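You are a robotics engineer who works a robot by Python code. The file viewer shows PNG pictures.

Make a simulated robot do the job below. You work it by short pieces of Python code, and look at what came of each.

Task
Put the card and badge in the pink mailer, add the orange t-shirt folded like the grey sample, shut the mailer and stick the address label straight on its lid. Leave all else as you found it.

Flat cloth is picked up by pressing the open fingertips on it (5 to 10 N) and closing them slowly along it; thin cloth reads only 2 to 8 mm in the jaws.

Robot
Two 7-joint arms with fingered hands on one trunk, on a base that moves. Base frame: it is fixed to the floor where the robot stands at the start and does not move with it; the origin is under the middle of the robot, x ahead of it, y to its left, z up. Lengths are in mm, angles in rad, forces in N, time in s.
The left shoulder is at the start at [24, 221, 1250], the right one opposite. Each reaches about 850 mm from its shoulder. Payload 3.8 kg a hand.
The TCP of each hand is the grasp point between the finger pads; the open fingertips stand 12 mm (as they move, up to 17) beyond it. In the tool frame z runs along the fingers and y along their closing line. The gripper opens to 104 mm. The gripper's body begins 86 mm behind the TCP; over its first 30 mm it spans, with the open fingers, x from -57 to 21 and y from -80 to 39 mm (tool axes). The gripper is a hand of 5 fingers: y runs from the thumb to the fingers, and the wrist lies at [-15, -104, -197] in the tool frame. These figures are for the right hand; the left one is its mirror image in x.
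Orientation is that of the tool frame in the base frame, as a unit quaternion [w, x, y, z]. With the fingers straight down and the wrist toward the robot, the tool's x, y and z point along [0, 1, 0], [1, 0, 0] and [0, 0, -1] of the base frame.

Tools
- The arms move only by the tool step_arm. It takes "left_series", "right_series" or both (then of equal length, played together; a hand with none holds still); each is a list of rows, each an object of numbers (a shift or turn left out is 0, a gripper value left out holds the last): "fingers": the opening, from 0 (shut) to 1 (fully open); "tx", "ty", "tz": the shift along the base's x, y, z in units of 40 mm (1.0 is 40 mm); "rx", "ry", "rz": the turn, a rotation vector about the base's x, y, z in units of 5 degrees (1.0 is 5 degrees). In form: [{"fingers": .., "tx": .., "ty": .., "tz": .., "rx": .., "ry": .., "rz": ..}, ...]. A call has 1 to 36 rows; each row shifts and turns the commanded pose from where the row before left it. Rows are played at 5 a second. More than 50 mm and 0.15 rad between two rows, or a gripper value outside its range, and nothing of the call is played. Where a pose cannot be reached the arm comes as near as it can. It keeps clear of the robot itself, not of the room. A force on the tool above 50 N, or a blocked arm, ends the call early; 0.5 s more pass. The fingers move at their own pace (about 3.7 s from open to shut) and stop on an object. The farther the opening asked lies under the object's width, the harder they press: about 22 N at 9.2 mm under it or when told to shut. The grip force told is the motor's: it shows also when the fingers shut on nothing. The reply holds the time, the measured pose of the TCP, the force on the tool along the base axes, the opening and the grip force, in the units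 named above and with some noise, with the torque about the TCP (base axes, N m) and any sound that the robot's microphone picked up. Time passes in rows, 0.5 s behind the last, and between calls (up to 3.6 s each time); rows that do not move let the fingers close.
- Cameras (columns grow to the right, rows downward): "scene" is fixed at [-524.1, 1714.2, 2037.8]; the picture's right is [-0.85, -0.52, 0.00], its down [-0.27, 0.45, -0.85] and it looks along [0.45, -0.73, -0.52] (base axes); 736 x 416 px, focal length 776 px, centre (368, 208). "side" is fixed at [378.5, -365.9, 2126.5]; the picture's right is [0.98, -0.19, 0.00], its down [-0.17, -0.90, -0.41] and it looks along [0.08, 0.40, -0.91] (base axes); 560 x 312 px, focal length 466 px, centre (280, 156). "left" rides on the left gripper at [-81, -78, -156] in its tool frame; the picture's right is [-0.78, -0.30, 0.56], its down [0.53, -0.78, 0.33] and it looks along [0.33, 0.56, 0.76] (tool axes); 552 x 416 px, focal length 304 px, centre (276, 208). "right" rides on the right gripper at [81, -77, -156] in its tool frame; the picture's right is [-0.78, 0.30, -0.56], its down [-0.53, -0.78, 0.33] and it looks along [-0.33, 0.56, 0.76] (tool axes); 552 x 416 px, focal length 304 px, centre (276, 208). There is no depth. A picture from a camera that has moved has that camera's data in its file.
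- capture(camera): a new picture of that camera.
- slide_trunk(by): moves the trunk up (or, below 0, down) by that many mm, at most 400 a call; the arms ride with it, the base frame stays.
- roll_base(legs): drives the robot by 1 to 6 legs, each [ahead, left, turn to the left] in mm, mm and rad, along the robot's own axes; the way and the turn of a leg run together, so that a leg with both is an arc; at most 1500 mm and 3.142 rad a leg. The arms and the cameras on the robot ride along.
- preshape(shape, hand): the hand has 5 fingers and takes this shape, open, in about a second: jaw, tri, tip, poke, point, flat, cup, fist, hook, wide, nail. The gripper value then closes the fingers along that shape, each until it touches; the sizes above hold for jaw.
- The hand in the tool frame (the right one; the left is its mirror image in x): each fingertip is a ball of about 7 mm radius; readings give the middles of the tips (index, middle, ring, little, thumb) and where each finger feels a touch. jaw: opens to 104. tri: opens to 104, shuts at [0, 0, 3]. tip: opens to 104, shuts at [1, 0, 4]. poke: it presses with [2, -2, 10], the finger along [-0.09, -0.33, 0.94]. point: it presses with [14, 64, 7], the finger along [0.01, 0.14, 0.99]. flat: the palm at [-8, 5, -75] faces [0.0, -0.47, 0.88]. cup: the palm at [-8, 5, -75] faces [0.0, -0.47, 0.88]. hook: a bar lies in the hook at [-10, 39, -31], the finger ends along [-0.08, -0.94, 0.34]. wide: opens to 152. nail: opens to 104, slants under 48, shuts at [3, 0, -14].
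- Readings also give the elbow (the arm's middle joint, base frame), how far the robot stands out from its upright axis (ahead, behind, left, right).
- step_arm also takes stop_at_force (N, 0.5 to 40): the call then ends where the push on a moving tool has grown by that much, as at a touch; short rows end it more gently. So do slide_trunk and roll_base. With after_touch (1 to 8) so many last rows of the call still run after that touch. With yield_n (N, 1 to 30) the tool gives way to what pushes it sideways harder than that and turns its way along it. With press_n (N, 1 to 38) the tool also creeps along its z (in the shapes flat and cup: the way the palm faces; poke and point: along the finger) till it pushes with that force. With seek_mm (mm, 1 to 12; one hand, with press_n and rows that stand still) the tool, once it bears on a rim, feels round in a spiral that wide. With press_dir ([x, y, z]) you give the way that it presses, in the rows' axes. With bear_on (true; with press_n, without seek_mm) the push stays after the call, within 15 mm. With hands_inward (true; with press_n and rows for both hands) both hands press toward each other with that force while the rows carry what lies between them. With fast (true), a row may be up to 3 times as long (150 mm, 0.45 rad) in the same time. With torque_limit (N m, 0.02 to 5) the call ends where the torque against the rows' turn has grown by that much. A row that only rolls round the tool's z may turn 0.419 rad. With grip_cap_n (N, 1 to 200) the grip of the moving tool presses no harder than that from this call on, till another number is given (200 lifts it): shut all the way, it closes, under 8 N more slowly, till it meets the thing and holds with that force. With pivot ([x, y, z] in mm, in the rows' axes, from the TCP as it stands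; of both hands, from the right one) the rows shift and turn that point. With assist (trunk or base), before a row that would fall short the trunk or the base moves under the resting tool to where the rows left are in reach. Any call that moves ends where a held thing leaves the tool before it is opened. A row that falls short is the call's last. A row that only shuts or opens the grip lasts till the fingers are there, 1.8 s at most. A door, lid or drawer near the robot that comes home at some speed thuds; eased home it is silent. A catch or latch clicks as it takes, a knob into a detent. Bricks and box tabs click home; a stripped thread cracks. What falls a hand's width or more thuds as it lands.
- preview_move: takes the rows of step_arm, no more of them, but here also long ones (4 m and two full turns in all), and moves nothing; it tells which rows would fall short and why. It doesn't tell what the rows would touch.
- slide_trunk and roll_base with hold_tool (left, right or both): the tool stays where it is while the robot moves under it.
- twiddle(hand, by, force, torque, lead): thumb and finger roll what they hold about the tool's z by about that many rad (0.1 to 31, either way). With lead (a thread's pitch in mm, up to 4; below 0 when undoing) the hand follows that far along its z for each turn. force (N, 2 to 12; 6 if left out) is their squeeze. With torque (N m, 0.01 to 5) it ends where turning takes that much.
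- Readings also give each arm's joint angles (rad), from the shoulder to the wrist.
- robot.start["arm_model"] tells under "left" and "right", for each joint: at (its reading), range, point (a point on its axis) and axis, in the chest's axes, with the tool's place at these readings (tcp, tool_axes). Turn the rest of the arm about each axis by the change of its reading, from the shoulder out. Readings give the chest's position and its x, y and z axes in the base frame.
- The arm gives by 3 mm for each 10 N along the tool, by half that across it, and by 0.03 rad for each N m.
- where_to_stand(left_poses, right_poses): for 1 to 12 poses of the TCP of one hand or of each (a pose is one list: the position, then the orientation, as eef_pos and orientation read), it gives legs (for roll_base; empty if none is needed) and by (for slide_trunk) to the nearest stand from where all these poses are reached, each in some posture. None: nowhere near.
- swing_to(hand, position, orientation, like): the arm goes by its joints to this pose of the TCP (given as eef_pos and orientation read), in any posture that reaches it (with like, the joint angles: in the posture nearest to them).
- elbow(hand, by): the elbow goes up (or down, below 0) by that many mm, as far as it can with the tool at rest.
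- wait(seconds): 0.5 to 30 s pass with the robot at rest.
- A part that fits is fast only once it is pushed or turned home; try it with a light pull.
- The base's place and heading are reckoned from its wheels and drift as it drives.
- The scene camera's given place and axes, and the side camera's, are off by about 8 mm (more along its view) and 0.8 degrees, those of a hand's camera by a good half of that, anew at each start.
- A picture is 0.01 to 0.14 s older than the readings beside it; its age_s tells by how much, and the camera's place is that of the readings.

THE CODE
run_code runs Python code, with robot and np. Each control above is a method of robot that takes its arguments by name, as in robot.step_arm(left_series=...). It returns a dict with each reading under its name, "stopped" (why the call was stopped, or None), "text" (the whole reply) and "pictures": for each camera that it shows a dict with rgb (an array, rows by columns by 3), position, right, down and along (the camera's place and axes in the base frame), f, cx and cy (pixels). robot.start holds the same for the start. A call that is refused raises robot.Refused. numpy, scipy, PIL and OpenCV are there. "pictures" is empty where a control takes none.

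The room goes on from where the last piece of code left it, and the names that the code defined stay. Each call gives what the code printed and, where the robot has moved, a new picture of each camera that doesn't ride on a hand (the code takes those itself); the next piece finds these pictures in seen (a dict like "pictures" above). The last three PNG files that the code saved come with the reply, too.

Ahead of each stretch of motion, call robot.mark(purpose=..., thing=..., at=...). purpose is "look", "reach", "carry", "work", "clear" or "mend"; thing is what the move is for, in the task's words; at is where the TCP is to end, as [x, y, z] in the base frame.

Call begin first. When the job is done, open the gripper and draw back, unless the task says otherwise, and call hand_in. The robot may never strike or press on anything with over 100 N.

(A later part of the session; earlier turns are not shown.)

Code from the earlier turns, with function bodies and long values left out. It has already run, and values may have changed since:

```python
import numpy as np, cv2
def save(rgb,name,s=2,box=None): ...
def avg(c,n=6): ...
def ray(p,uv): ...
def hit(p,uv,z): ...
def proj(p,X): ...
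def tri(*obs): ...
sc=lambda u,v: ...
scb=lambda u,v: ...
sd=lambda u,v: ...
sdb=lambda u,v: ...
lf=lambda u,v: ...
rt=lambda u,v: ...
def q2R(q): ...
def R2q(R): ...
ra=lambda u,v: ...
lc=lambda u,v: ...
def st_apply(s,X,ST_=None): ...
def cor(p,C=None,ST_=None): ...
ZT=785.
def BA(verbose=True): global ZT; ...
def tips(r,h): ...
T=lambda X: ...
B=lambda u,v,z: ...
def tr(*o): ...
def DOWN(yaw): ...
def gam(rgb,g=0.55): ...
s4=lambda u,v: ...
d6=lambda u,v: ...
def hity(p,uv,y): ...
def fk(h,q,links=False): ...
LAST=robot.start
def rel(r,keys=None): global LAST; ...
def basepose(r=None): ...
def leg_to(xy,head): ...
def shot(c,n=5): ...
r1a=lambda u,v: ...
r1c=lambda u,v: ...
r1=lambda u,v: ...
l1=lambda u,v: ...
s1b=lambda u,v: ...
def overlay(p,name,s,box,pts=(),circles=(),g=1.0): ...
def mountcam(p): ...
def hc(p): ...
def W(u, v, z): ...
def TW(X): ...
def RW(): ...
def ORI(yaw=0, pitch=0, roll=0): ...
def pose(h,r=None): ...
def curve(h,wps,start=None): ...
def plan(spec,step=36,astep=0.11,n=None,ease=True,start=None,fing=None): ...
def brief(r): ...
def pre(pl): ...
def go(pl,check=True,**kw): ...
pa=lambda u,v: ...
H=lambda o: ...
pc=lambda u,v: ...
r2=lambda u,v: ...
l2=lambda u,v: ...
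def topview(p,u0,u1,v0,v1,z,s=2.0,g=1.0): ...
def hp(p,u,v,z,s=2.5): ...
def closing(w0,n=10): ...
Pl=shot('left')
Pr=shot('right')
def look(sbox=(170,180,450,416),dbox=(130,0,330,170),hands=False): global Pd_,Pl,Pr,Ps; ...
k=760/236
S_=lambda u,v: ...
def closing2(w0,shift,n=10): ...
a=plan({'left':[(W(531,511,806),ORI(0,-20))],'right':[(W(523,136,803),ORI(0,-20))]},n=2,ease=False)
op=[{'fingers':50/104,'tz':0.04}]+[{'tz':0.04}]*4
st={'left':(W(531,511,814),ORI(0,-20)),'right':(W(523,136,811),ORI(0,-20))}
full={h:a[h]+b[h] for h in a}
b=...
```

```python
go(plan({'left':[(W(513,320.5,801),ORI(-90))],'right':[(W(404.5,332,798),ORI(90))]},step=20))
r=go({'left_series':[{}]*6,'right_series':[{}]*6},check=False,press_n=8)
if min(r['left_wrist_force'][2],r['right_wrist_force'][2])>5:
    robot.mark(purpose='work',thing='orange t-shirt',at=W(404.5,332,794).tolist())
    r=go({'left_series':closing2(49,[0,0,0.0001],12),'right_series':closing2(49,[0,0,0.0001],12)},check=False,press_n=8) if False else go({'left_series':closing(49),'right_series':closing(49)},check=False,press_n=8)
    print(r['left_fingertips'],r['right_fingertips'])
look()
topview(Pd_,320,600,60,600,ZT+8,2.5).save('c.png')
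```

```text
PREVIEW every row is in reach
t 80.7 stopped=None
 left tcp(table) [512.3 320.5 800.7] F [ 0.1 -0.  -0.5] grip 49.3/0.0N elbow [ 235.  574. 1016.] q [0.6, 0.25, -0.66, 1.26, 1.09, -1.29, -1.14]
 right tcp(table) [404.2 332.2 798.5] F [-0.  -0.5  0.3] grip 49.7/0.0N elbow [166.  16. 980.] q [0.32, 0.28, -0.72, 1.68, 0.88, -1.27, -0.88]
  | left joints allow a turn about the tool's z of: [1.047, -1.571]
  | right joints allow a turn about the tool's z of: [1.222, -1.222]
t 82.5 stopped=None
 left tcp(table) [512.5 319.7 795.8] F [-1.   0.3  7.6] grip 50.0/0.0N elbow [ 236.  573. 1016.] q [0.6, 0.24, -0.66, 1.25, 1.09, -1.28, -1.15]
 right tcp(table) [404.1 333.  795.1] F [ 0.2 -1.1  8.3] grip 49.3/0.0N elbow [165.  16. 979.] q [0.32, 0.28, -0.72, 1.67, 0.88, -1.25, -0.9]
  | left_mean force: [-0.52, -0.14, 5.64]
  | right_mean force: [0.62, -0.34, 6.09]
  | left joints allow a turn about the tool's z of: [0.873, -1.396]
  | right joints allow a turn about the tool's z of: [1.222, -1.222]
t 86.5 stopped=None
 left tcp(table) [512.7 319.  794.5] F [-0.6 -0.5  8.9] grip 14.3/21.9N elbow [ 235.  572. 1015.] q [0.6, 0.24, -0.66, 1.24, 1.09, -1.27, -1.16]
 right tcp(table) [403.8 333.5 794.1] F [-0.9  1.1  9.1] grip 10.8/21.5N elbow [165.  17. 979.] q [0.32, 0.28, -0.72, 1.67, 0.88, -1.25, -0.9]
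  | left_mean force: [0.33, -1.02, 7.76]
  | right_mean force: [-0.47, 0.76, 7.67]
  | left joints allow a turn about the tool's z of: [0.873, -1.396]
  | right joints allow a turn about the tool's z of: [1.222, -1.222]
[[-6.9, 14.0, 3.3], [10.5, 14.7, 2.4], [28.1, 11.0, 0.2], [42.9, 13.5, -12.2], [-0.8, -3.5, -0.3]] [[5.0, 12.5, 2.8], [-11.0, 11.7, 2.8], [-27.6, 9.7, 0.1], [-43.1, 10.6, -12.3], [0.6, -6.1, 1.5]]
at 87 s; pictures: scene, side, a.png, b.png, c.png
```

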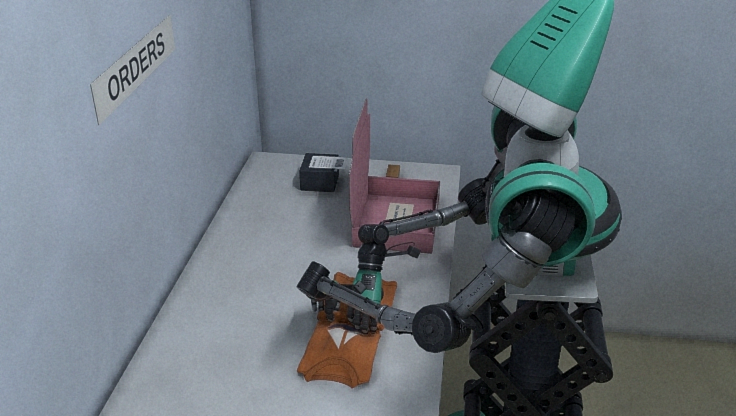

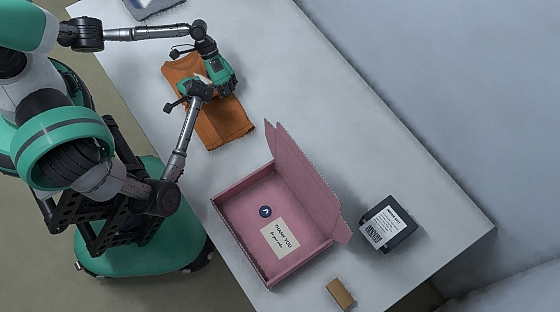

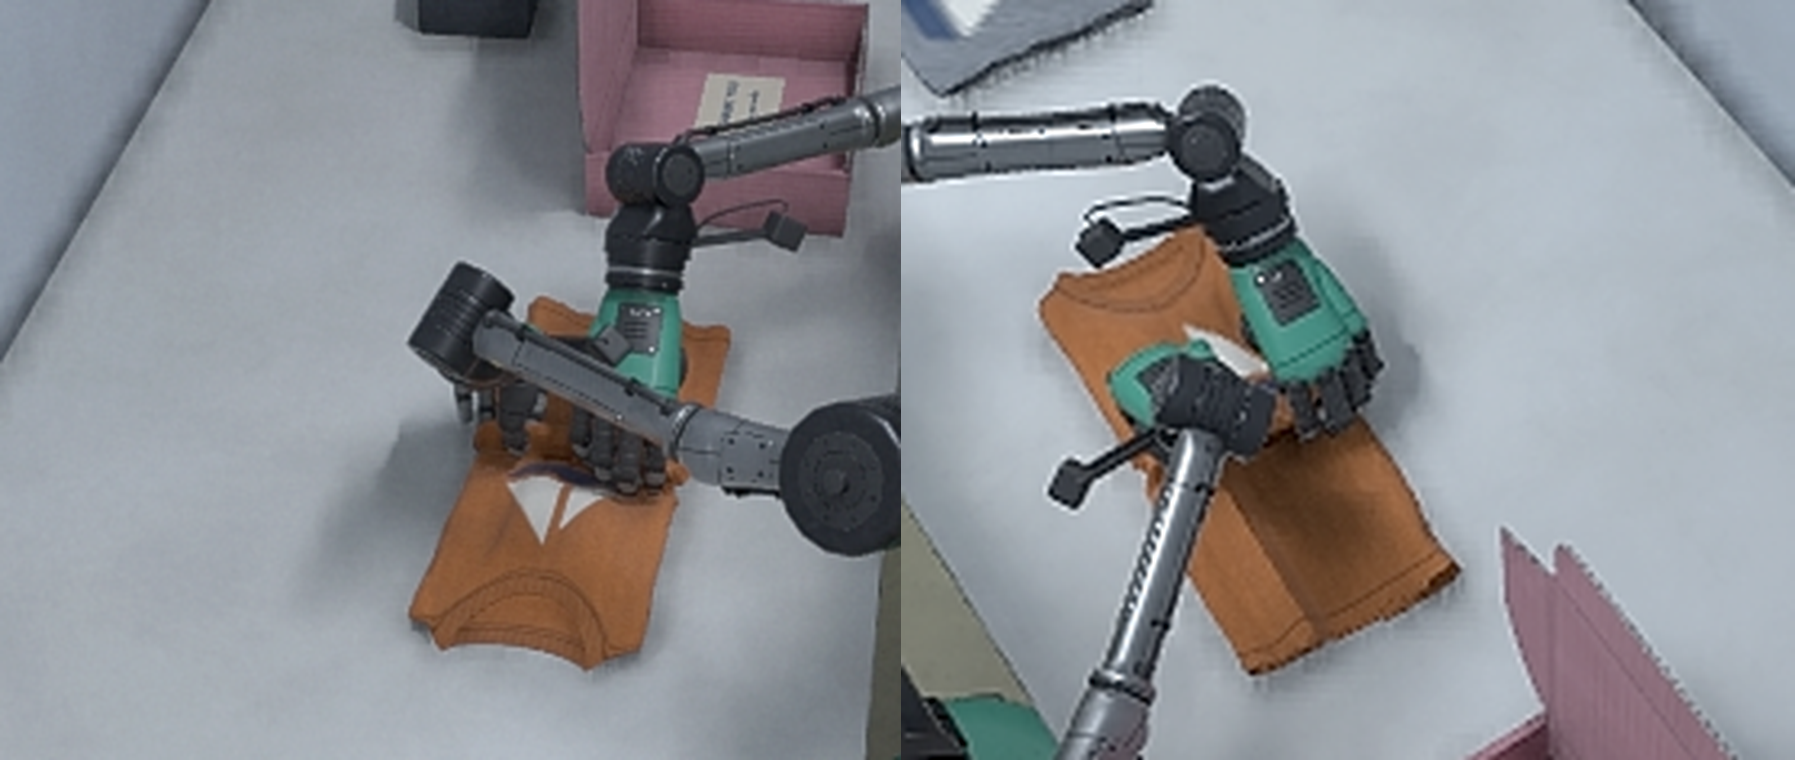

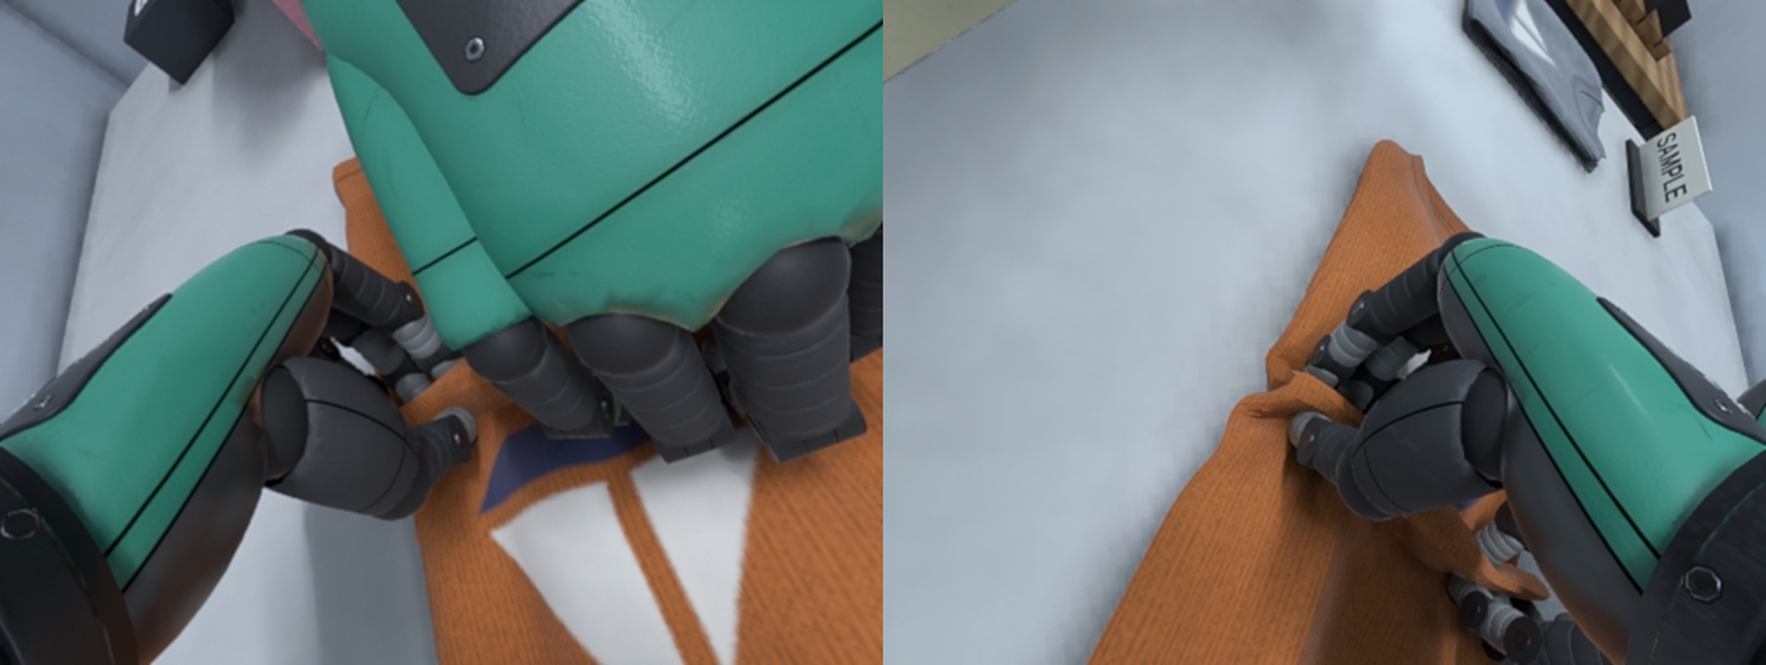

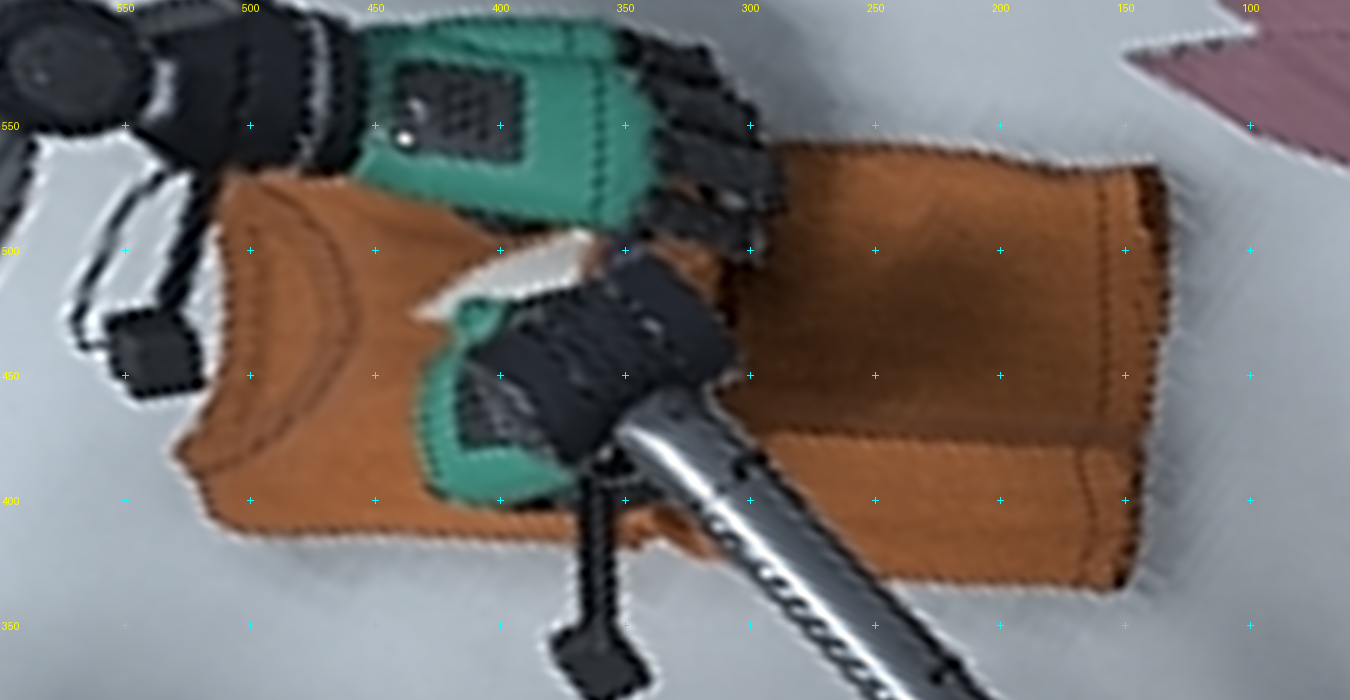

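```python
robot.mark(purpose='mend',thing='orange t-shirt',at=W(513,333,795).tolist())
def row(du=0,dv=0,dz=0,f=None):
    d=RW()@np.array([du,dv,dz],float)/40; o={'tx':float(d[0]),'ty':float(d[1]),'tz':float(d[2])}
    if f is not None: o['fingers']=f/104
    return o
rows=[row(0,0,6,44),row(0,2,4),row(0,3,4),row(0,3,2),row(0,3,0),row(0,3,-3),row(0,0,-6)]
r=go({'left_series':rows},check=False)
look()
topview(Pd_,320,600,60,600,ZT+8,2.5).save('c.png')
```

```text
t 89.3 stopped=None
 left tcp(table) [511.8 334.9 797.7] F [-0.  -0.5  1.6] grip 43.8/0.2N elbow [ 231.  583. 1015.] q [0.58, 0.27, -0.65, 1.28, 1.1, -1.29, -1.16]
 right tcp(table) [404.7 333.7 794.5] F [-0.2  0.8  9.7] grip 8.0/21.7N elbow [165.  17. 979.] q [0.32, 0.28, -0.72, 1.67, 0.88, -1.25, -0.89]
  | left joints allow a turn about the tool's z of: [1.047, -1.745]
at 89 s; pictures: scene, side, a.png, b.png, c.png
```

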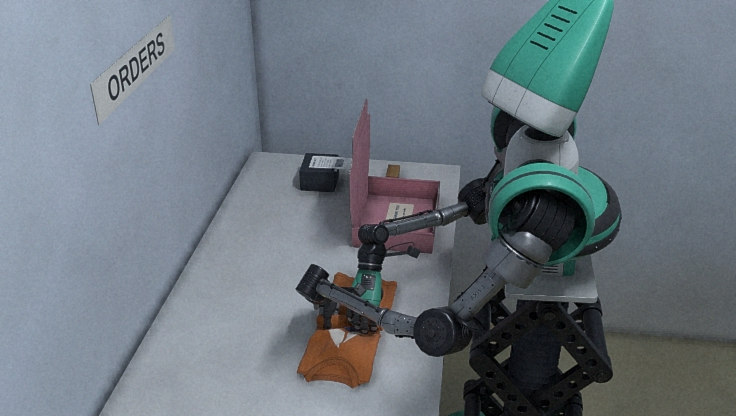

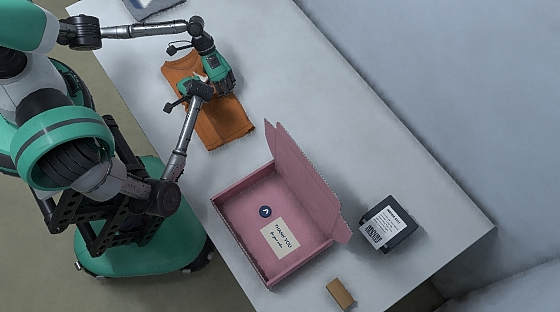

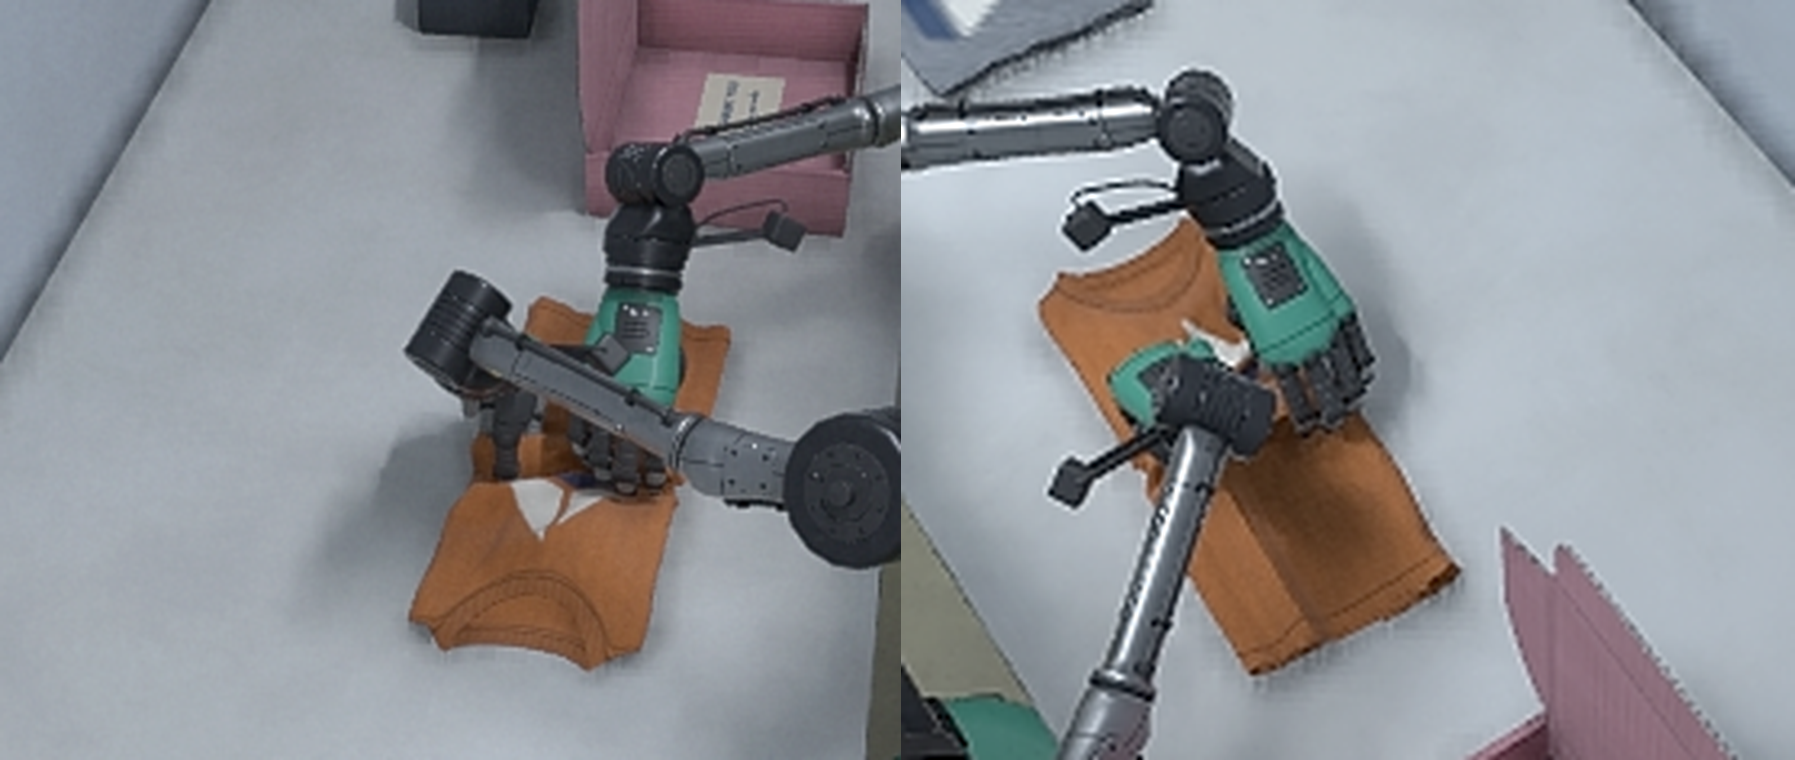

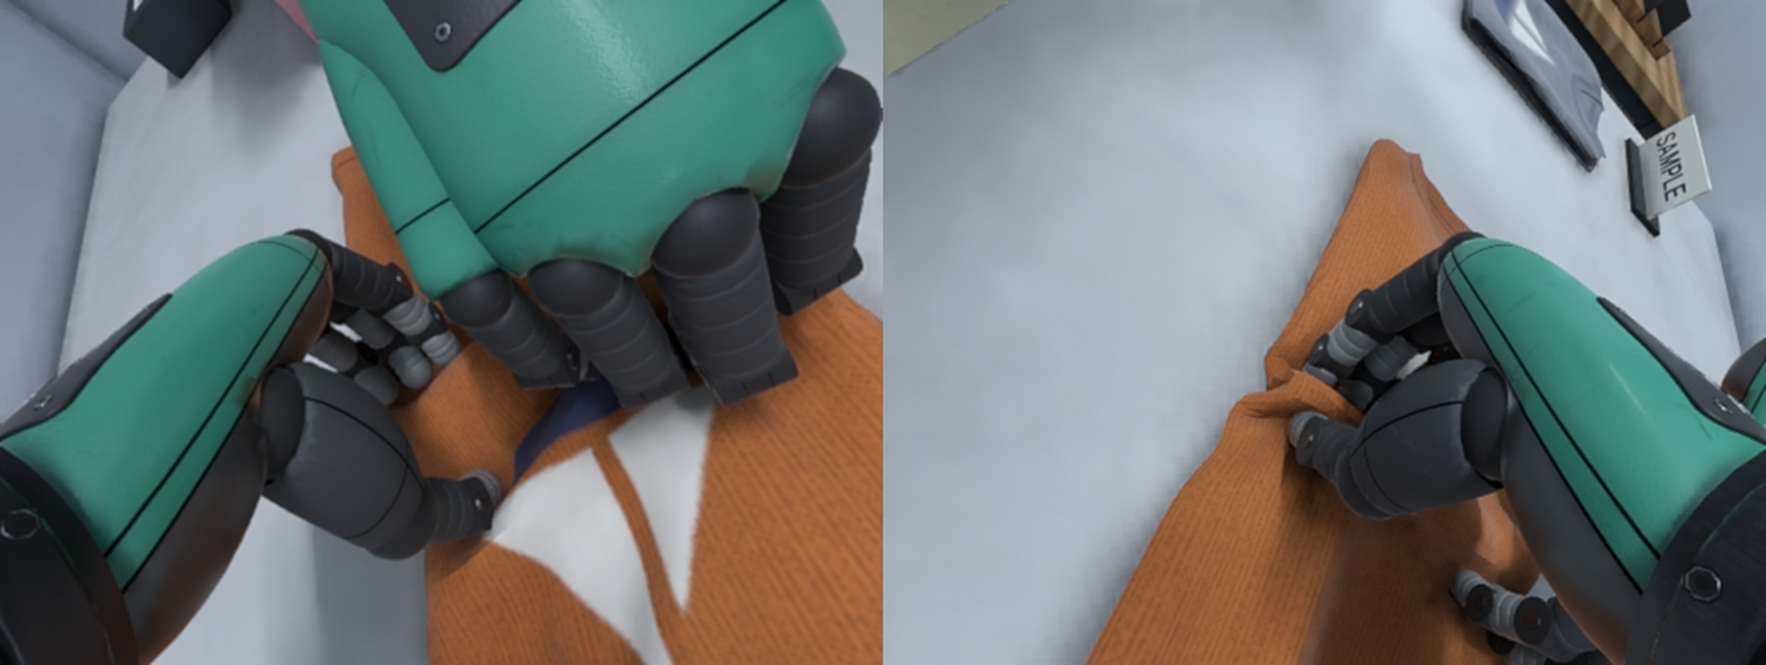

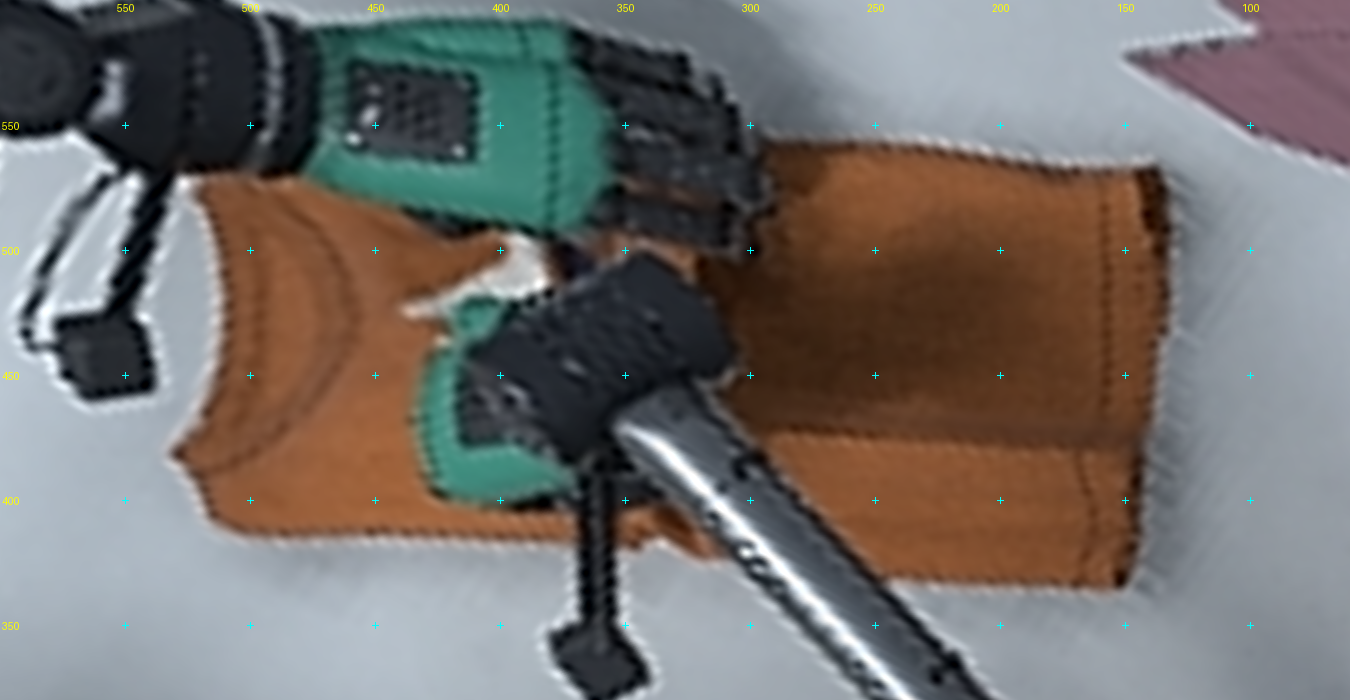

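```python
t=tips(LAST,'left')
overlay(Pl,'a.png',6,(220,180,460,416),circles=[(hc(Pl),x,7,'red') for x in t[[0,1,4]]],g=0.7)
save(gam(Ps['rgb'],0.6),'b.png',14,box=(295,295,395,380))
save(gam(Pr['rgb'],0.6),'c.png',6,box=(200,200,460,416))
print([TW(x) for x in t])
```

```text
[array([505.6, 306. , 793.9]), array([522.8, 306.1, 794.1]), array([540.1, 305.7, 796.2]), array([554.3, 303.7, 810.4]), array([512.4, 365. , 794.4])]
at 89 s; pictures: a.png, b.png, c.png
```

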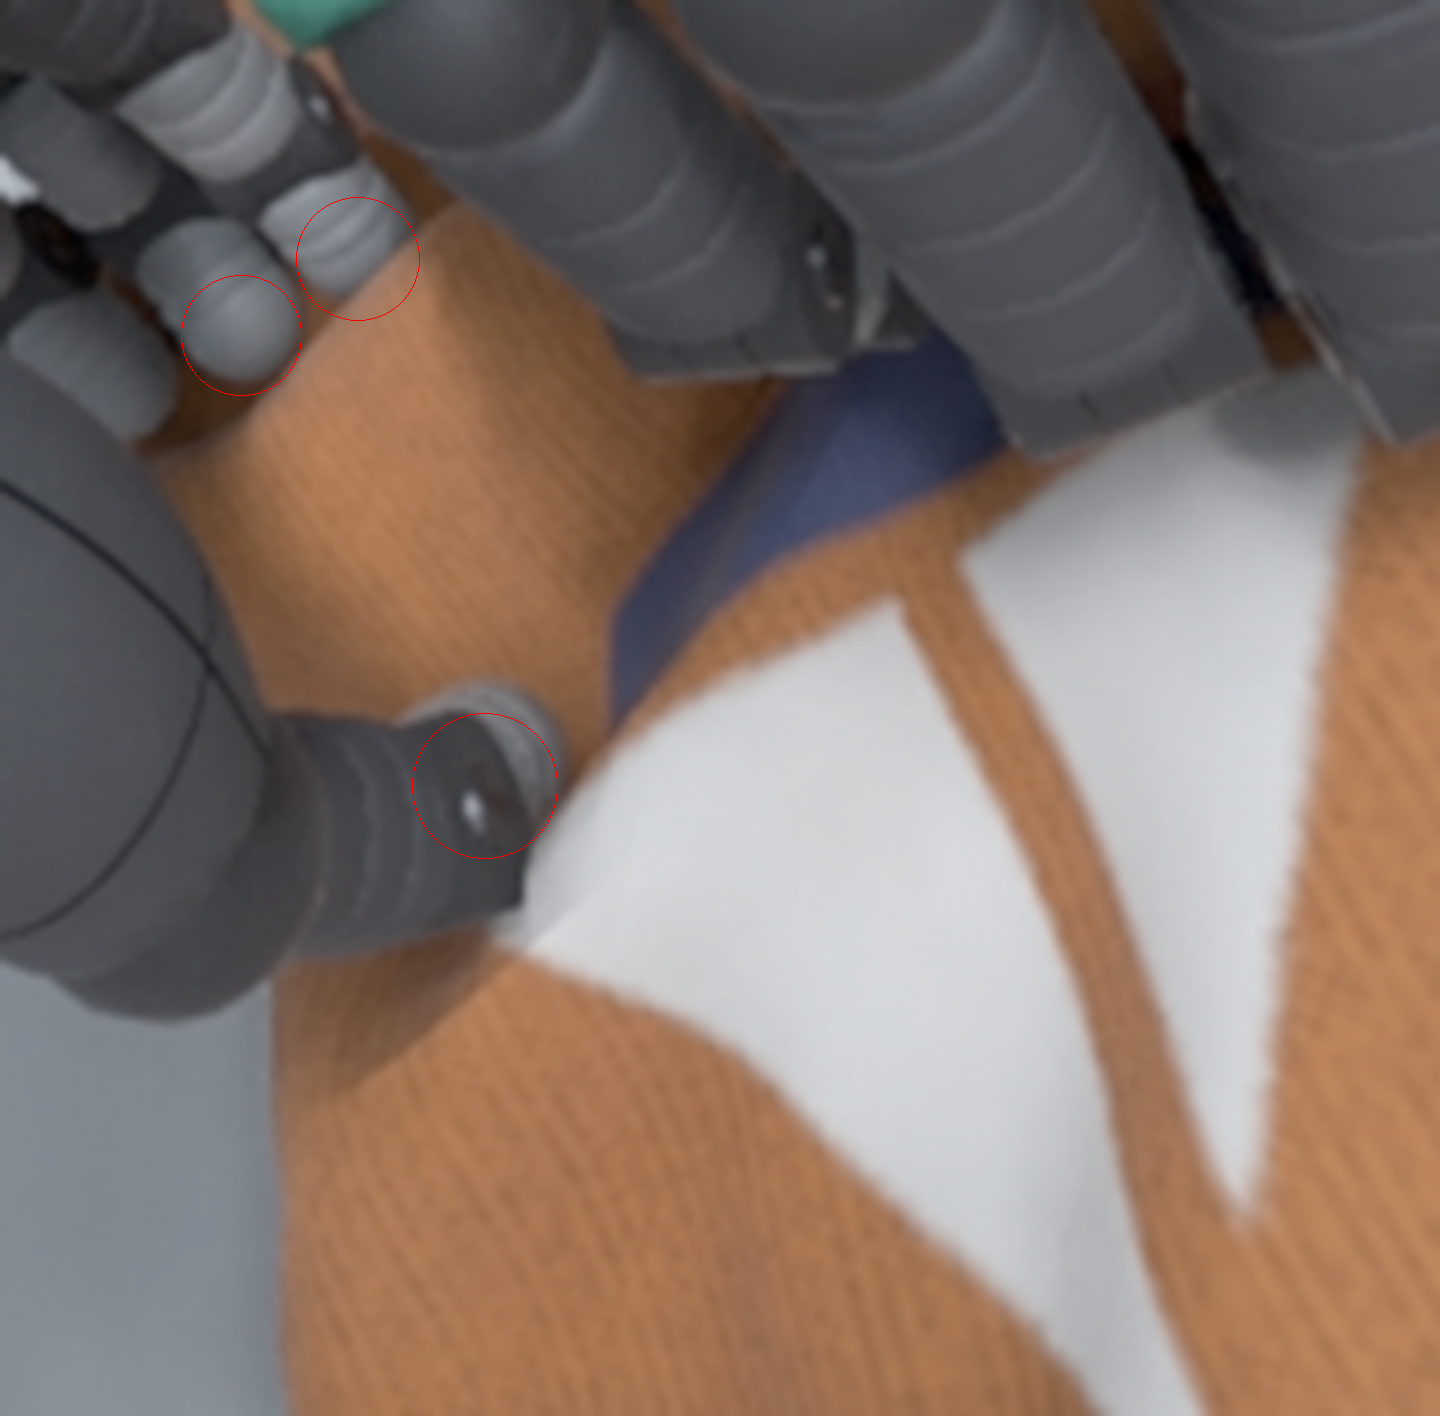

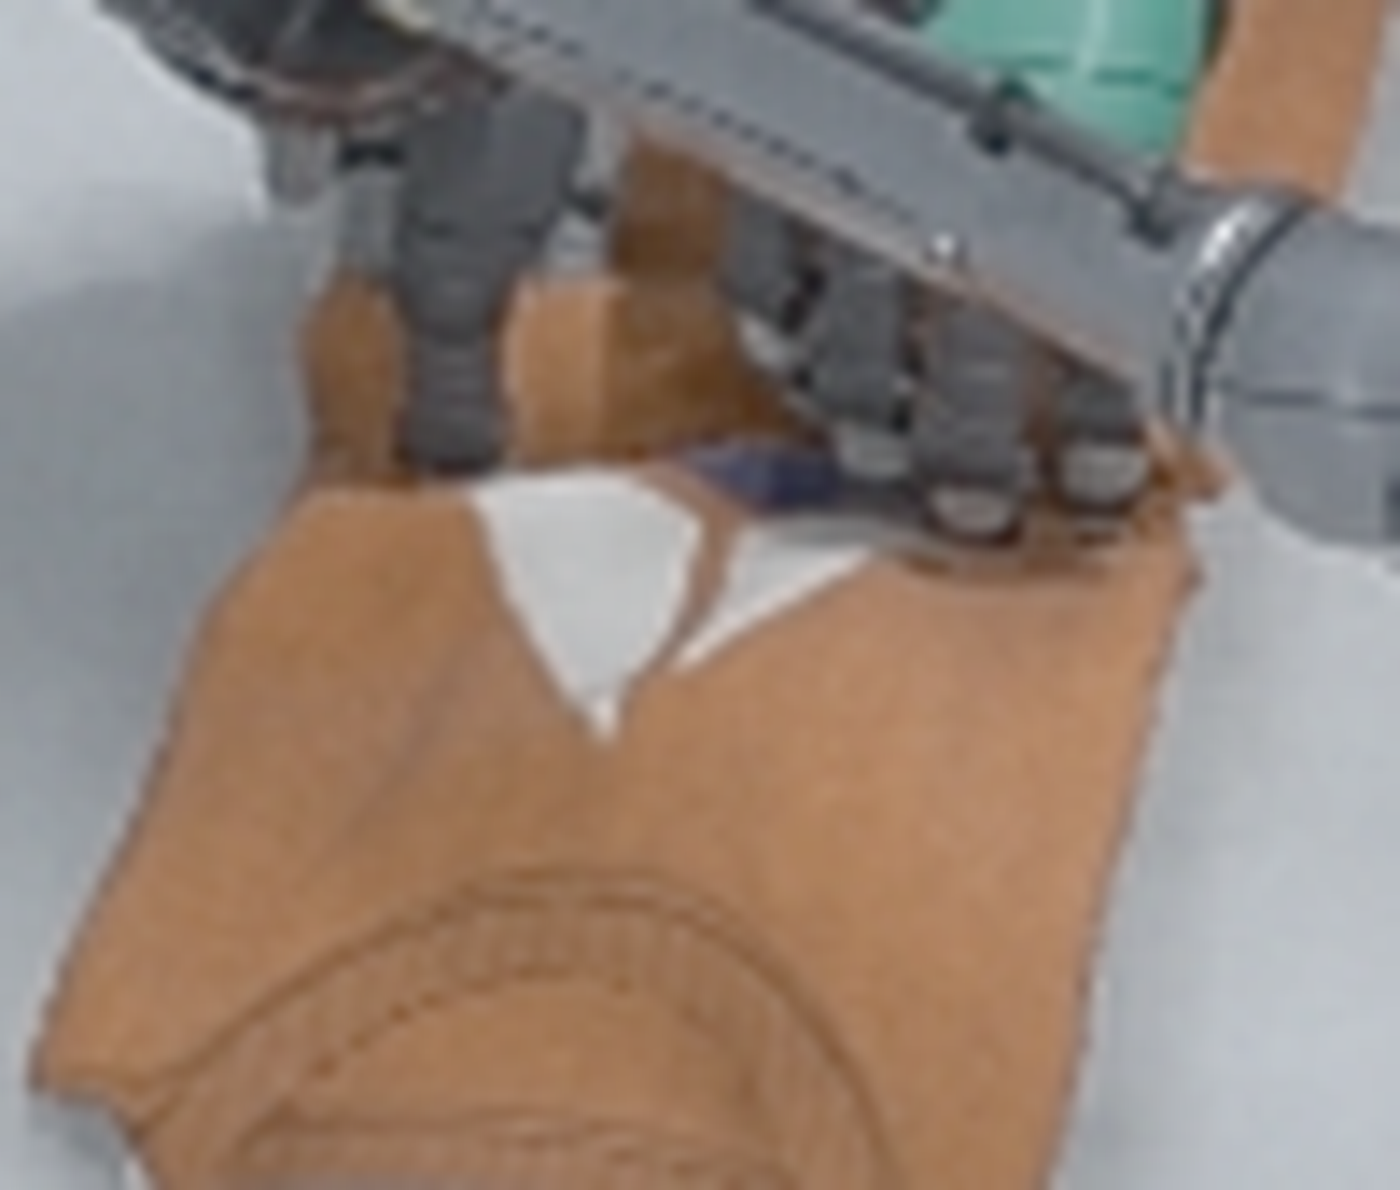

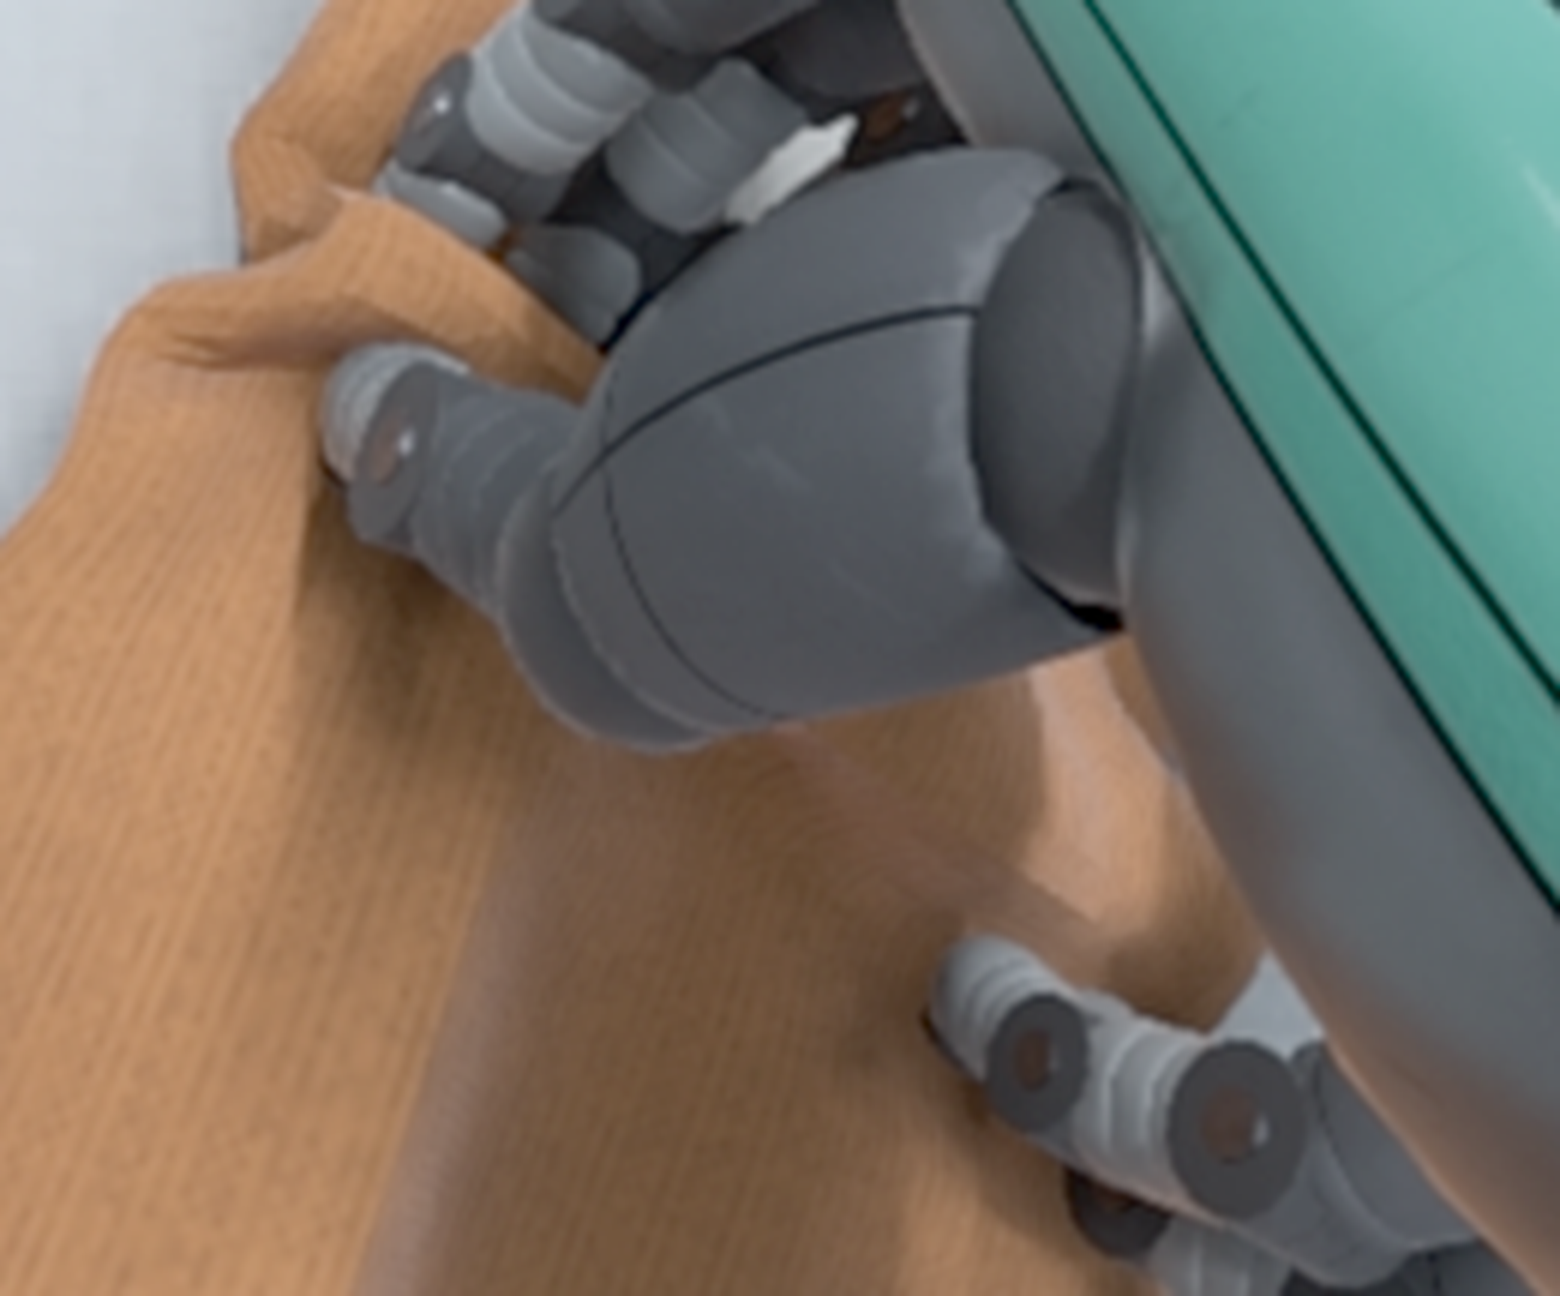

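```python
for z in(785,788,792,797):
    print(z,[TW(hit(hc(Pl),(220+u/6,180+v/6),z)) for u,v in((612,612),(610,728),(700,490),(790,380))])
print('ball px',[TW(hit(hc(Pl),(220+490/6,180+757/6),794.4))])
```

```text
785 [array([496.9, 352.8, 785. ]), array([501.9, 363. , 785. ]), array([483.2, 346.2, 785. ]), array([469.9, 340.9, 785. ])]
788 [array([495.8, 353.9, 788. ]), array([500.6, 363.8, 788. ]), array([482.3, 347.4, 788. ]), array([469.3, 342.1, 788. ])]
792 [array([494.3, 355.3, 792. ]), array([499., 365., 792.]), array([481.1, 348.9, 792. ]), array([468.4, 343.8, 792. ])]
797 [array([492.4, 357. , 797. ]), array([497. , 366.4, 797. ]), array([479.6, 350.8, 797. ]), array([467.3, 345.9, 797. ])]
ball px [array([510.8, 362.8, 794.4])]
at 89 s; pictures: none, as the robot has not moved
```

```python
r=go({'left_series':[row(0,0,10),row(0,2,10),row(0,4,0),row(0,0,-10),row(0,0,-8)]},check=False)
r=go({'left_series':[{}]*5},check=False,press_n=8)
Pq=shot('left'); t=tips(LAST,'left'); print([TW(x) for x in t[[0,4]]])
overlay(Pq,'c.png',6,(220,180,460,416),circles=[(hc(Pq),x,7,'red') for x in t[[0,1,4]]],g=0.7)
```

```text
t 90.9 stopped=None
 left tcp(table) [511.4 340.5 799.5] F [-0.  -0.3  0.8] grip 44.4/0.2N elbow [ 231.  586. 1016.] q [0.58, 0.28, -0.64, 1.28, 1.11, -1.31, -1.16]
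 right tcp(table) [404.7 333.7 794.5] F [-0.   0.9  9.8] grip 8.0/21.5N elbow [165.  17. 979.] q [0.32, 0.28, -0.72, 1.67, 0.88, -1.25, -0.89]
  | left joints allow a turn about the tool's z of: [1.047, -1.745]
t 92.0 stopped=None
 left tcp(table) [512.  340.5 797.4] F [-1.5  0.4  7.9] grip 44.4/0.0N elbow [ 231.  585. 1016.] q [0.59, 0.28, -0.64, 1.27, 1.11, -1.3, -1.16]
 right tcp(table) [404.6 333.7 794.5] F [0.7 0.8 9.4] grip 8.0/22.5N elbow [165.  17. 979.] q [0.32, 0.28, -0.72, 1.67, 0.88, -1.25, -0.9]
  | left_mean force: [-0.83, -0.15, 5.43]
  | right_mean force: [-0.02, 0.91, 9.48]
  | left joints allow a turn about the tool's z of: [1.047, -1.745]
[array([505.8, 311.6, 793.5]), array([512.4, 370.6, 794.2])]
at 92 s; pictures: scene, side, c.png
```

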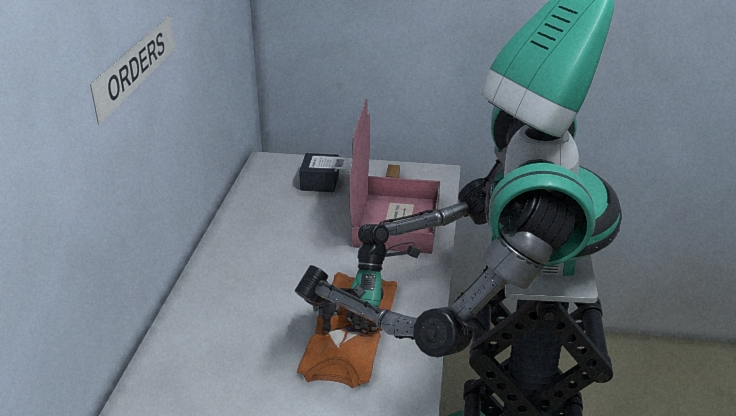

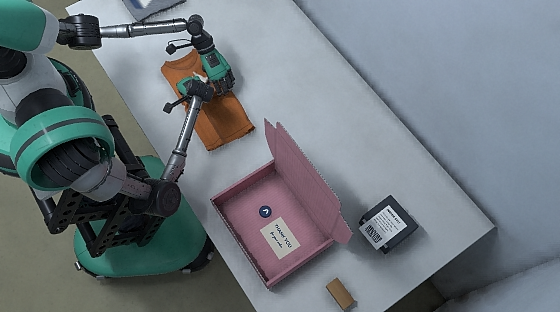

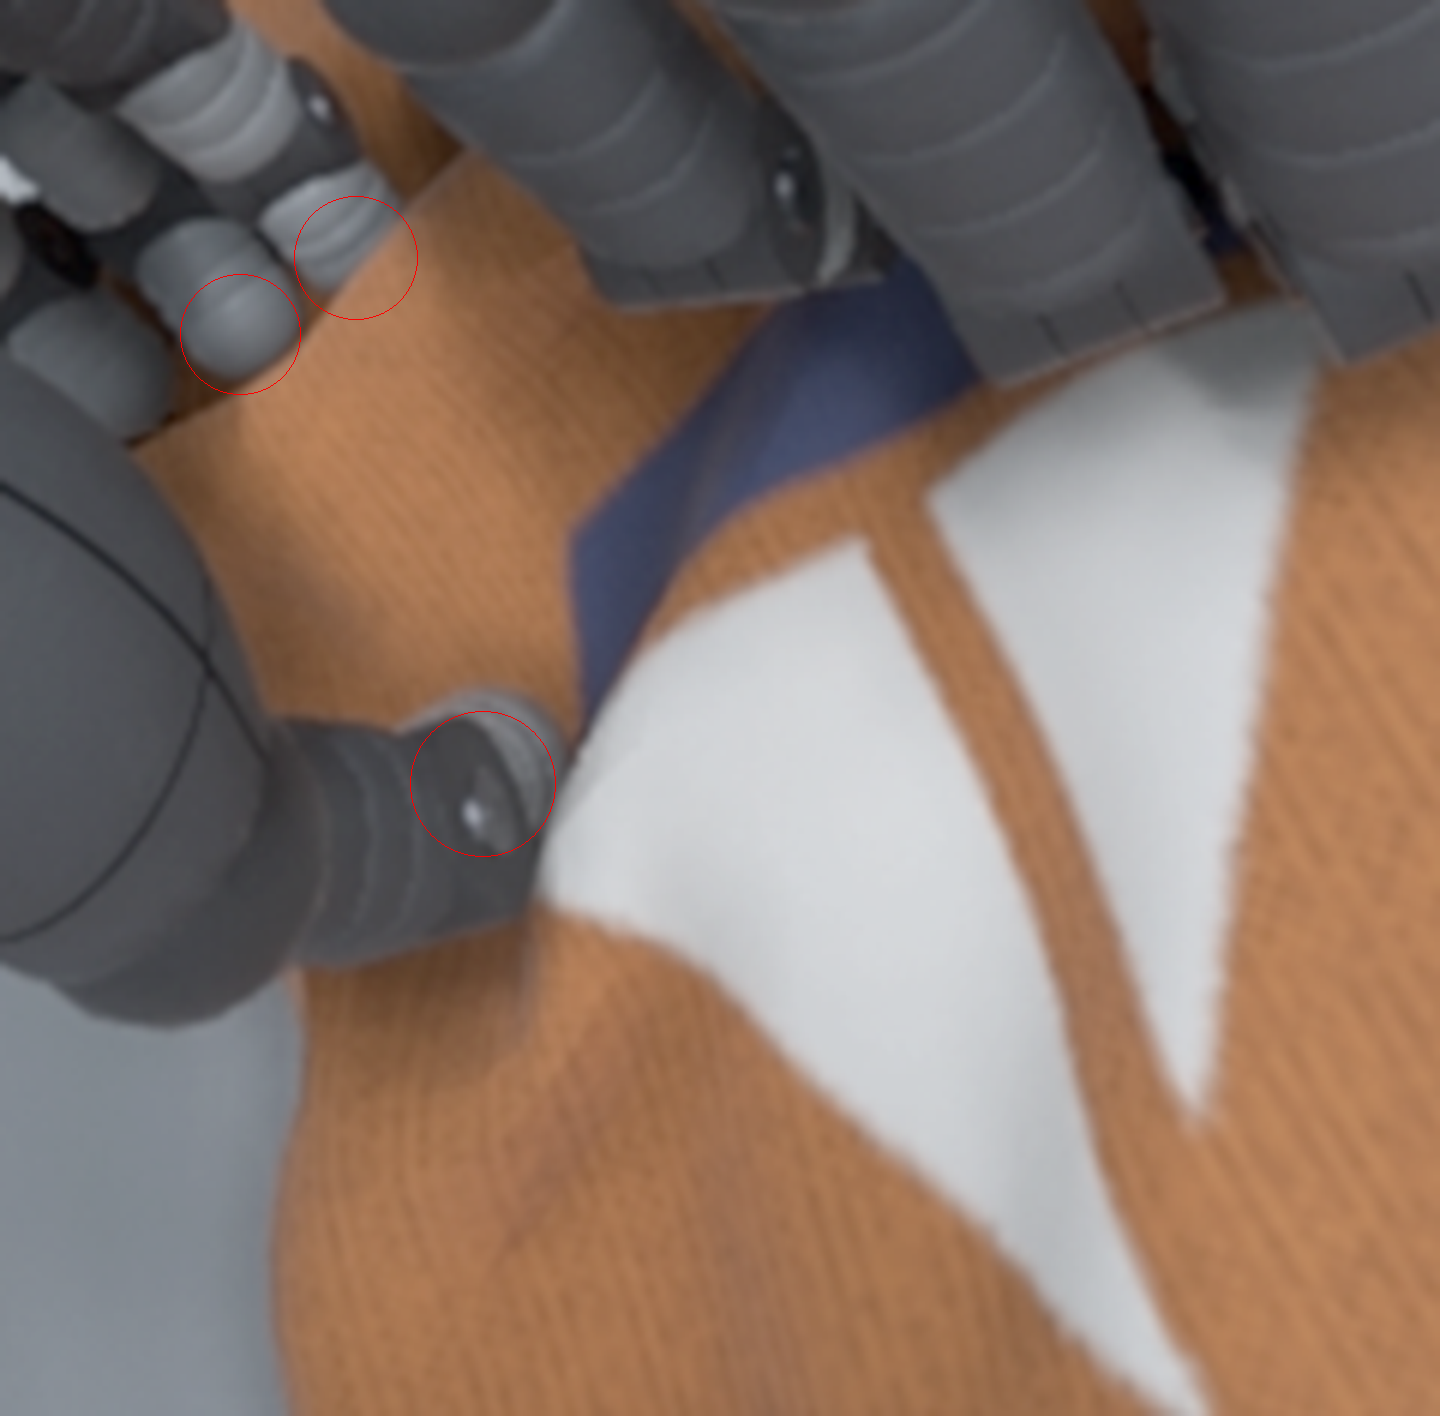

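```python
r=go({'left_series':closing(44,9)},check=False,press_n=8); print(r['left_fingertips'])
look()
topview(Pd_,320,600,60,600,ZT+8,2.5).save('c.png')
```

```text
t 95.3 stopped=None
 left tcp(table) [512.4 339.2 795.5] F [ 0.7 -1.1  8.1] grip 12.6/21.7N elbow [ 232.  584. 1016.] q [0.58, 0.28, -0.64, 1.26, 1.12, -1.3, -1.18]
 right tcp(table) [404.7 333.6 794.5] F [0.1 0.9 9.4] grip 8.0/21.7N elbow [165.  17. 979.] q [0.32, 0.28, -0.72, 1.67, 0.88, -1.25, -0.89]
  | left_mean force: [-0.2, -1.16, 7.31]
  | right_mean force: [0.03, 1.04, 9.35]
  | left joints allow a turn about the tool's z of: [1.047, -1.745]
[[-7.3, 13.6, 2.5], [11.0, 13.6, 3.1], [27.7, 9.9, 2.0], [43.3, 11.5, -12.3], [-1.3, -6.1, 0.8]]
at 95 s; pictures: scene, side, a.png, b.png, c.png
```

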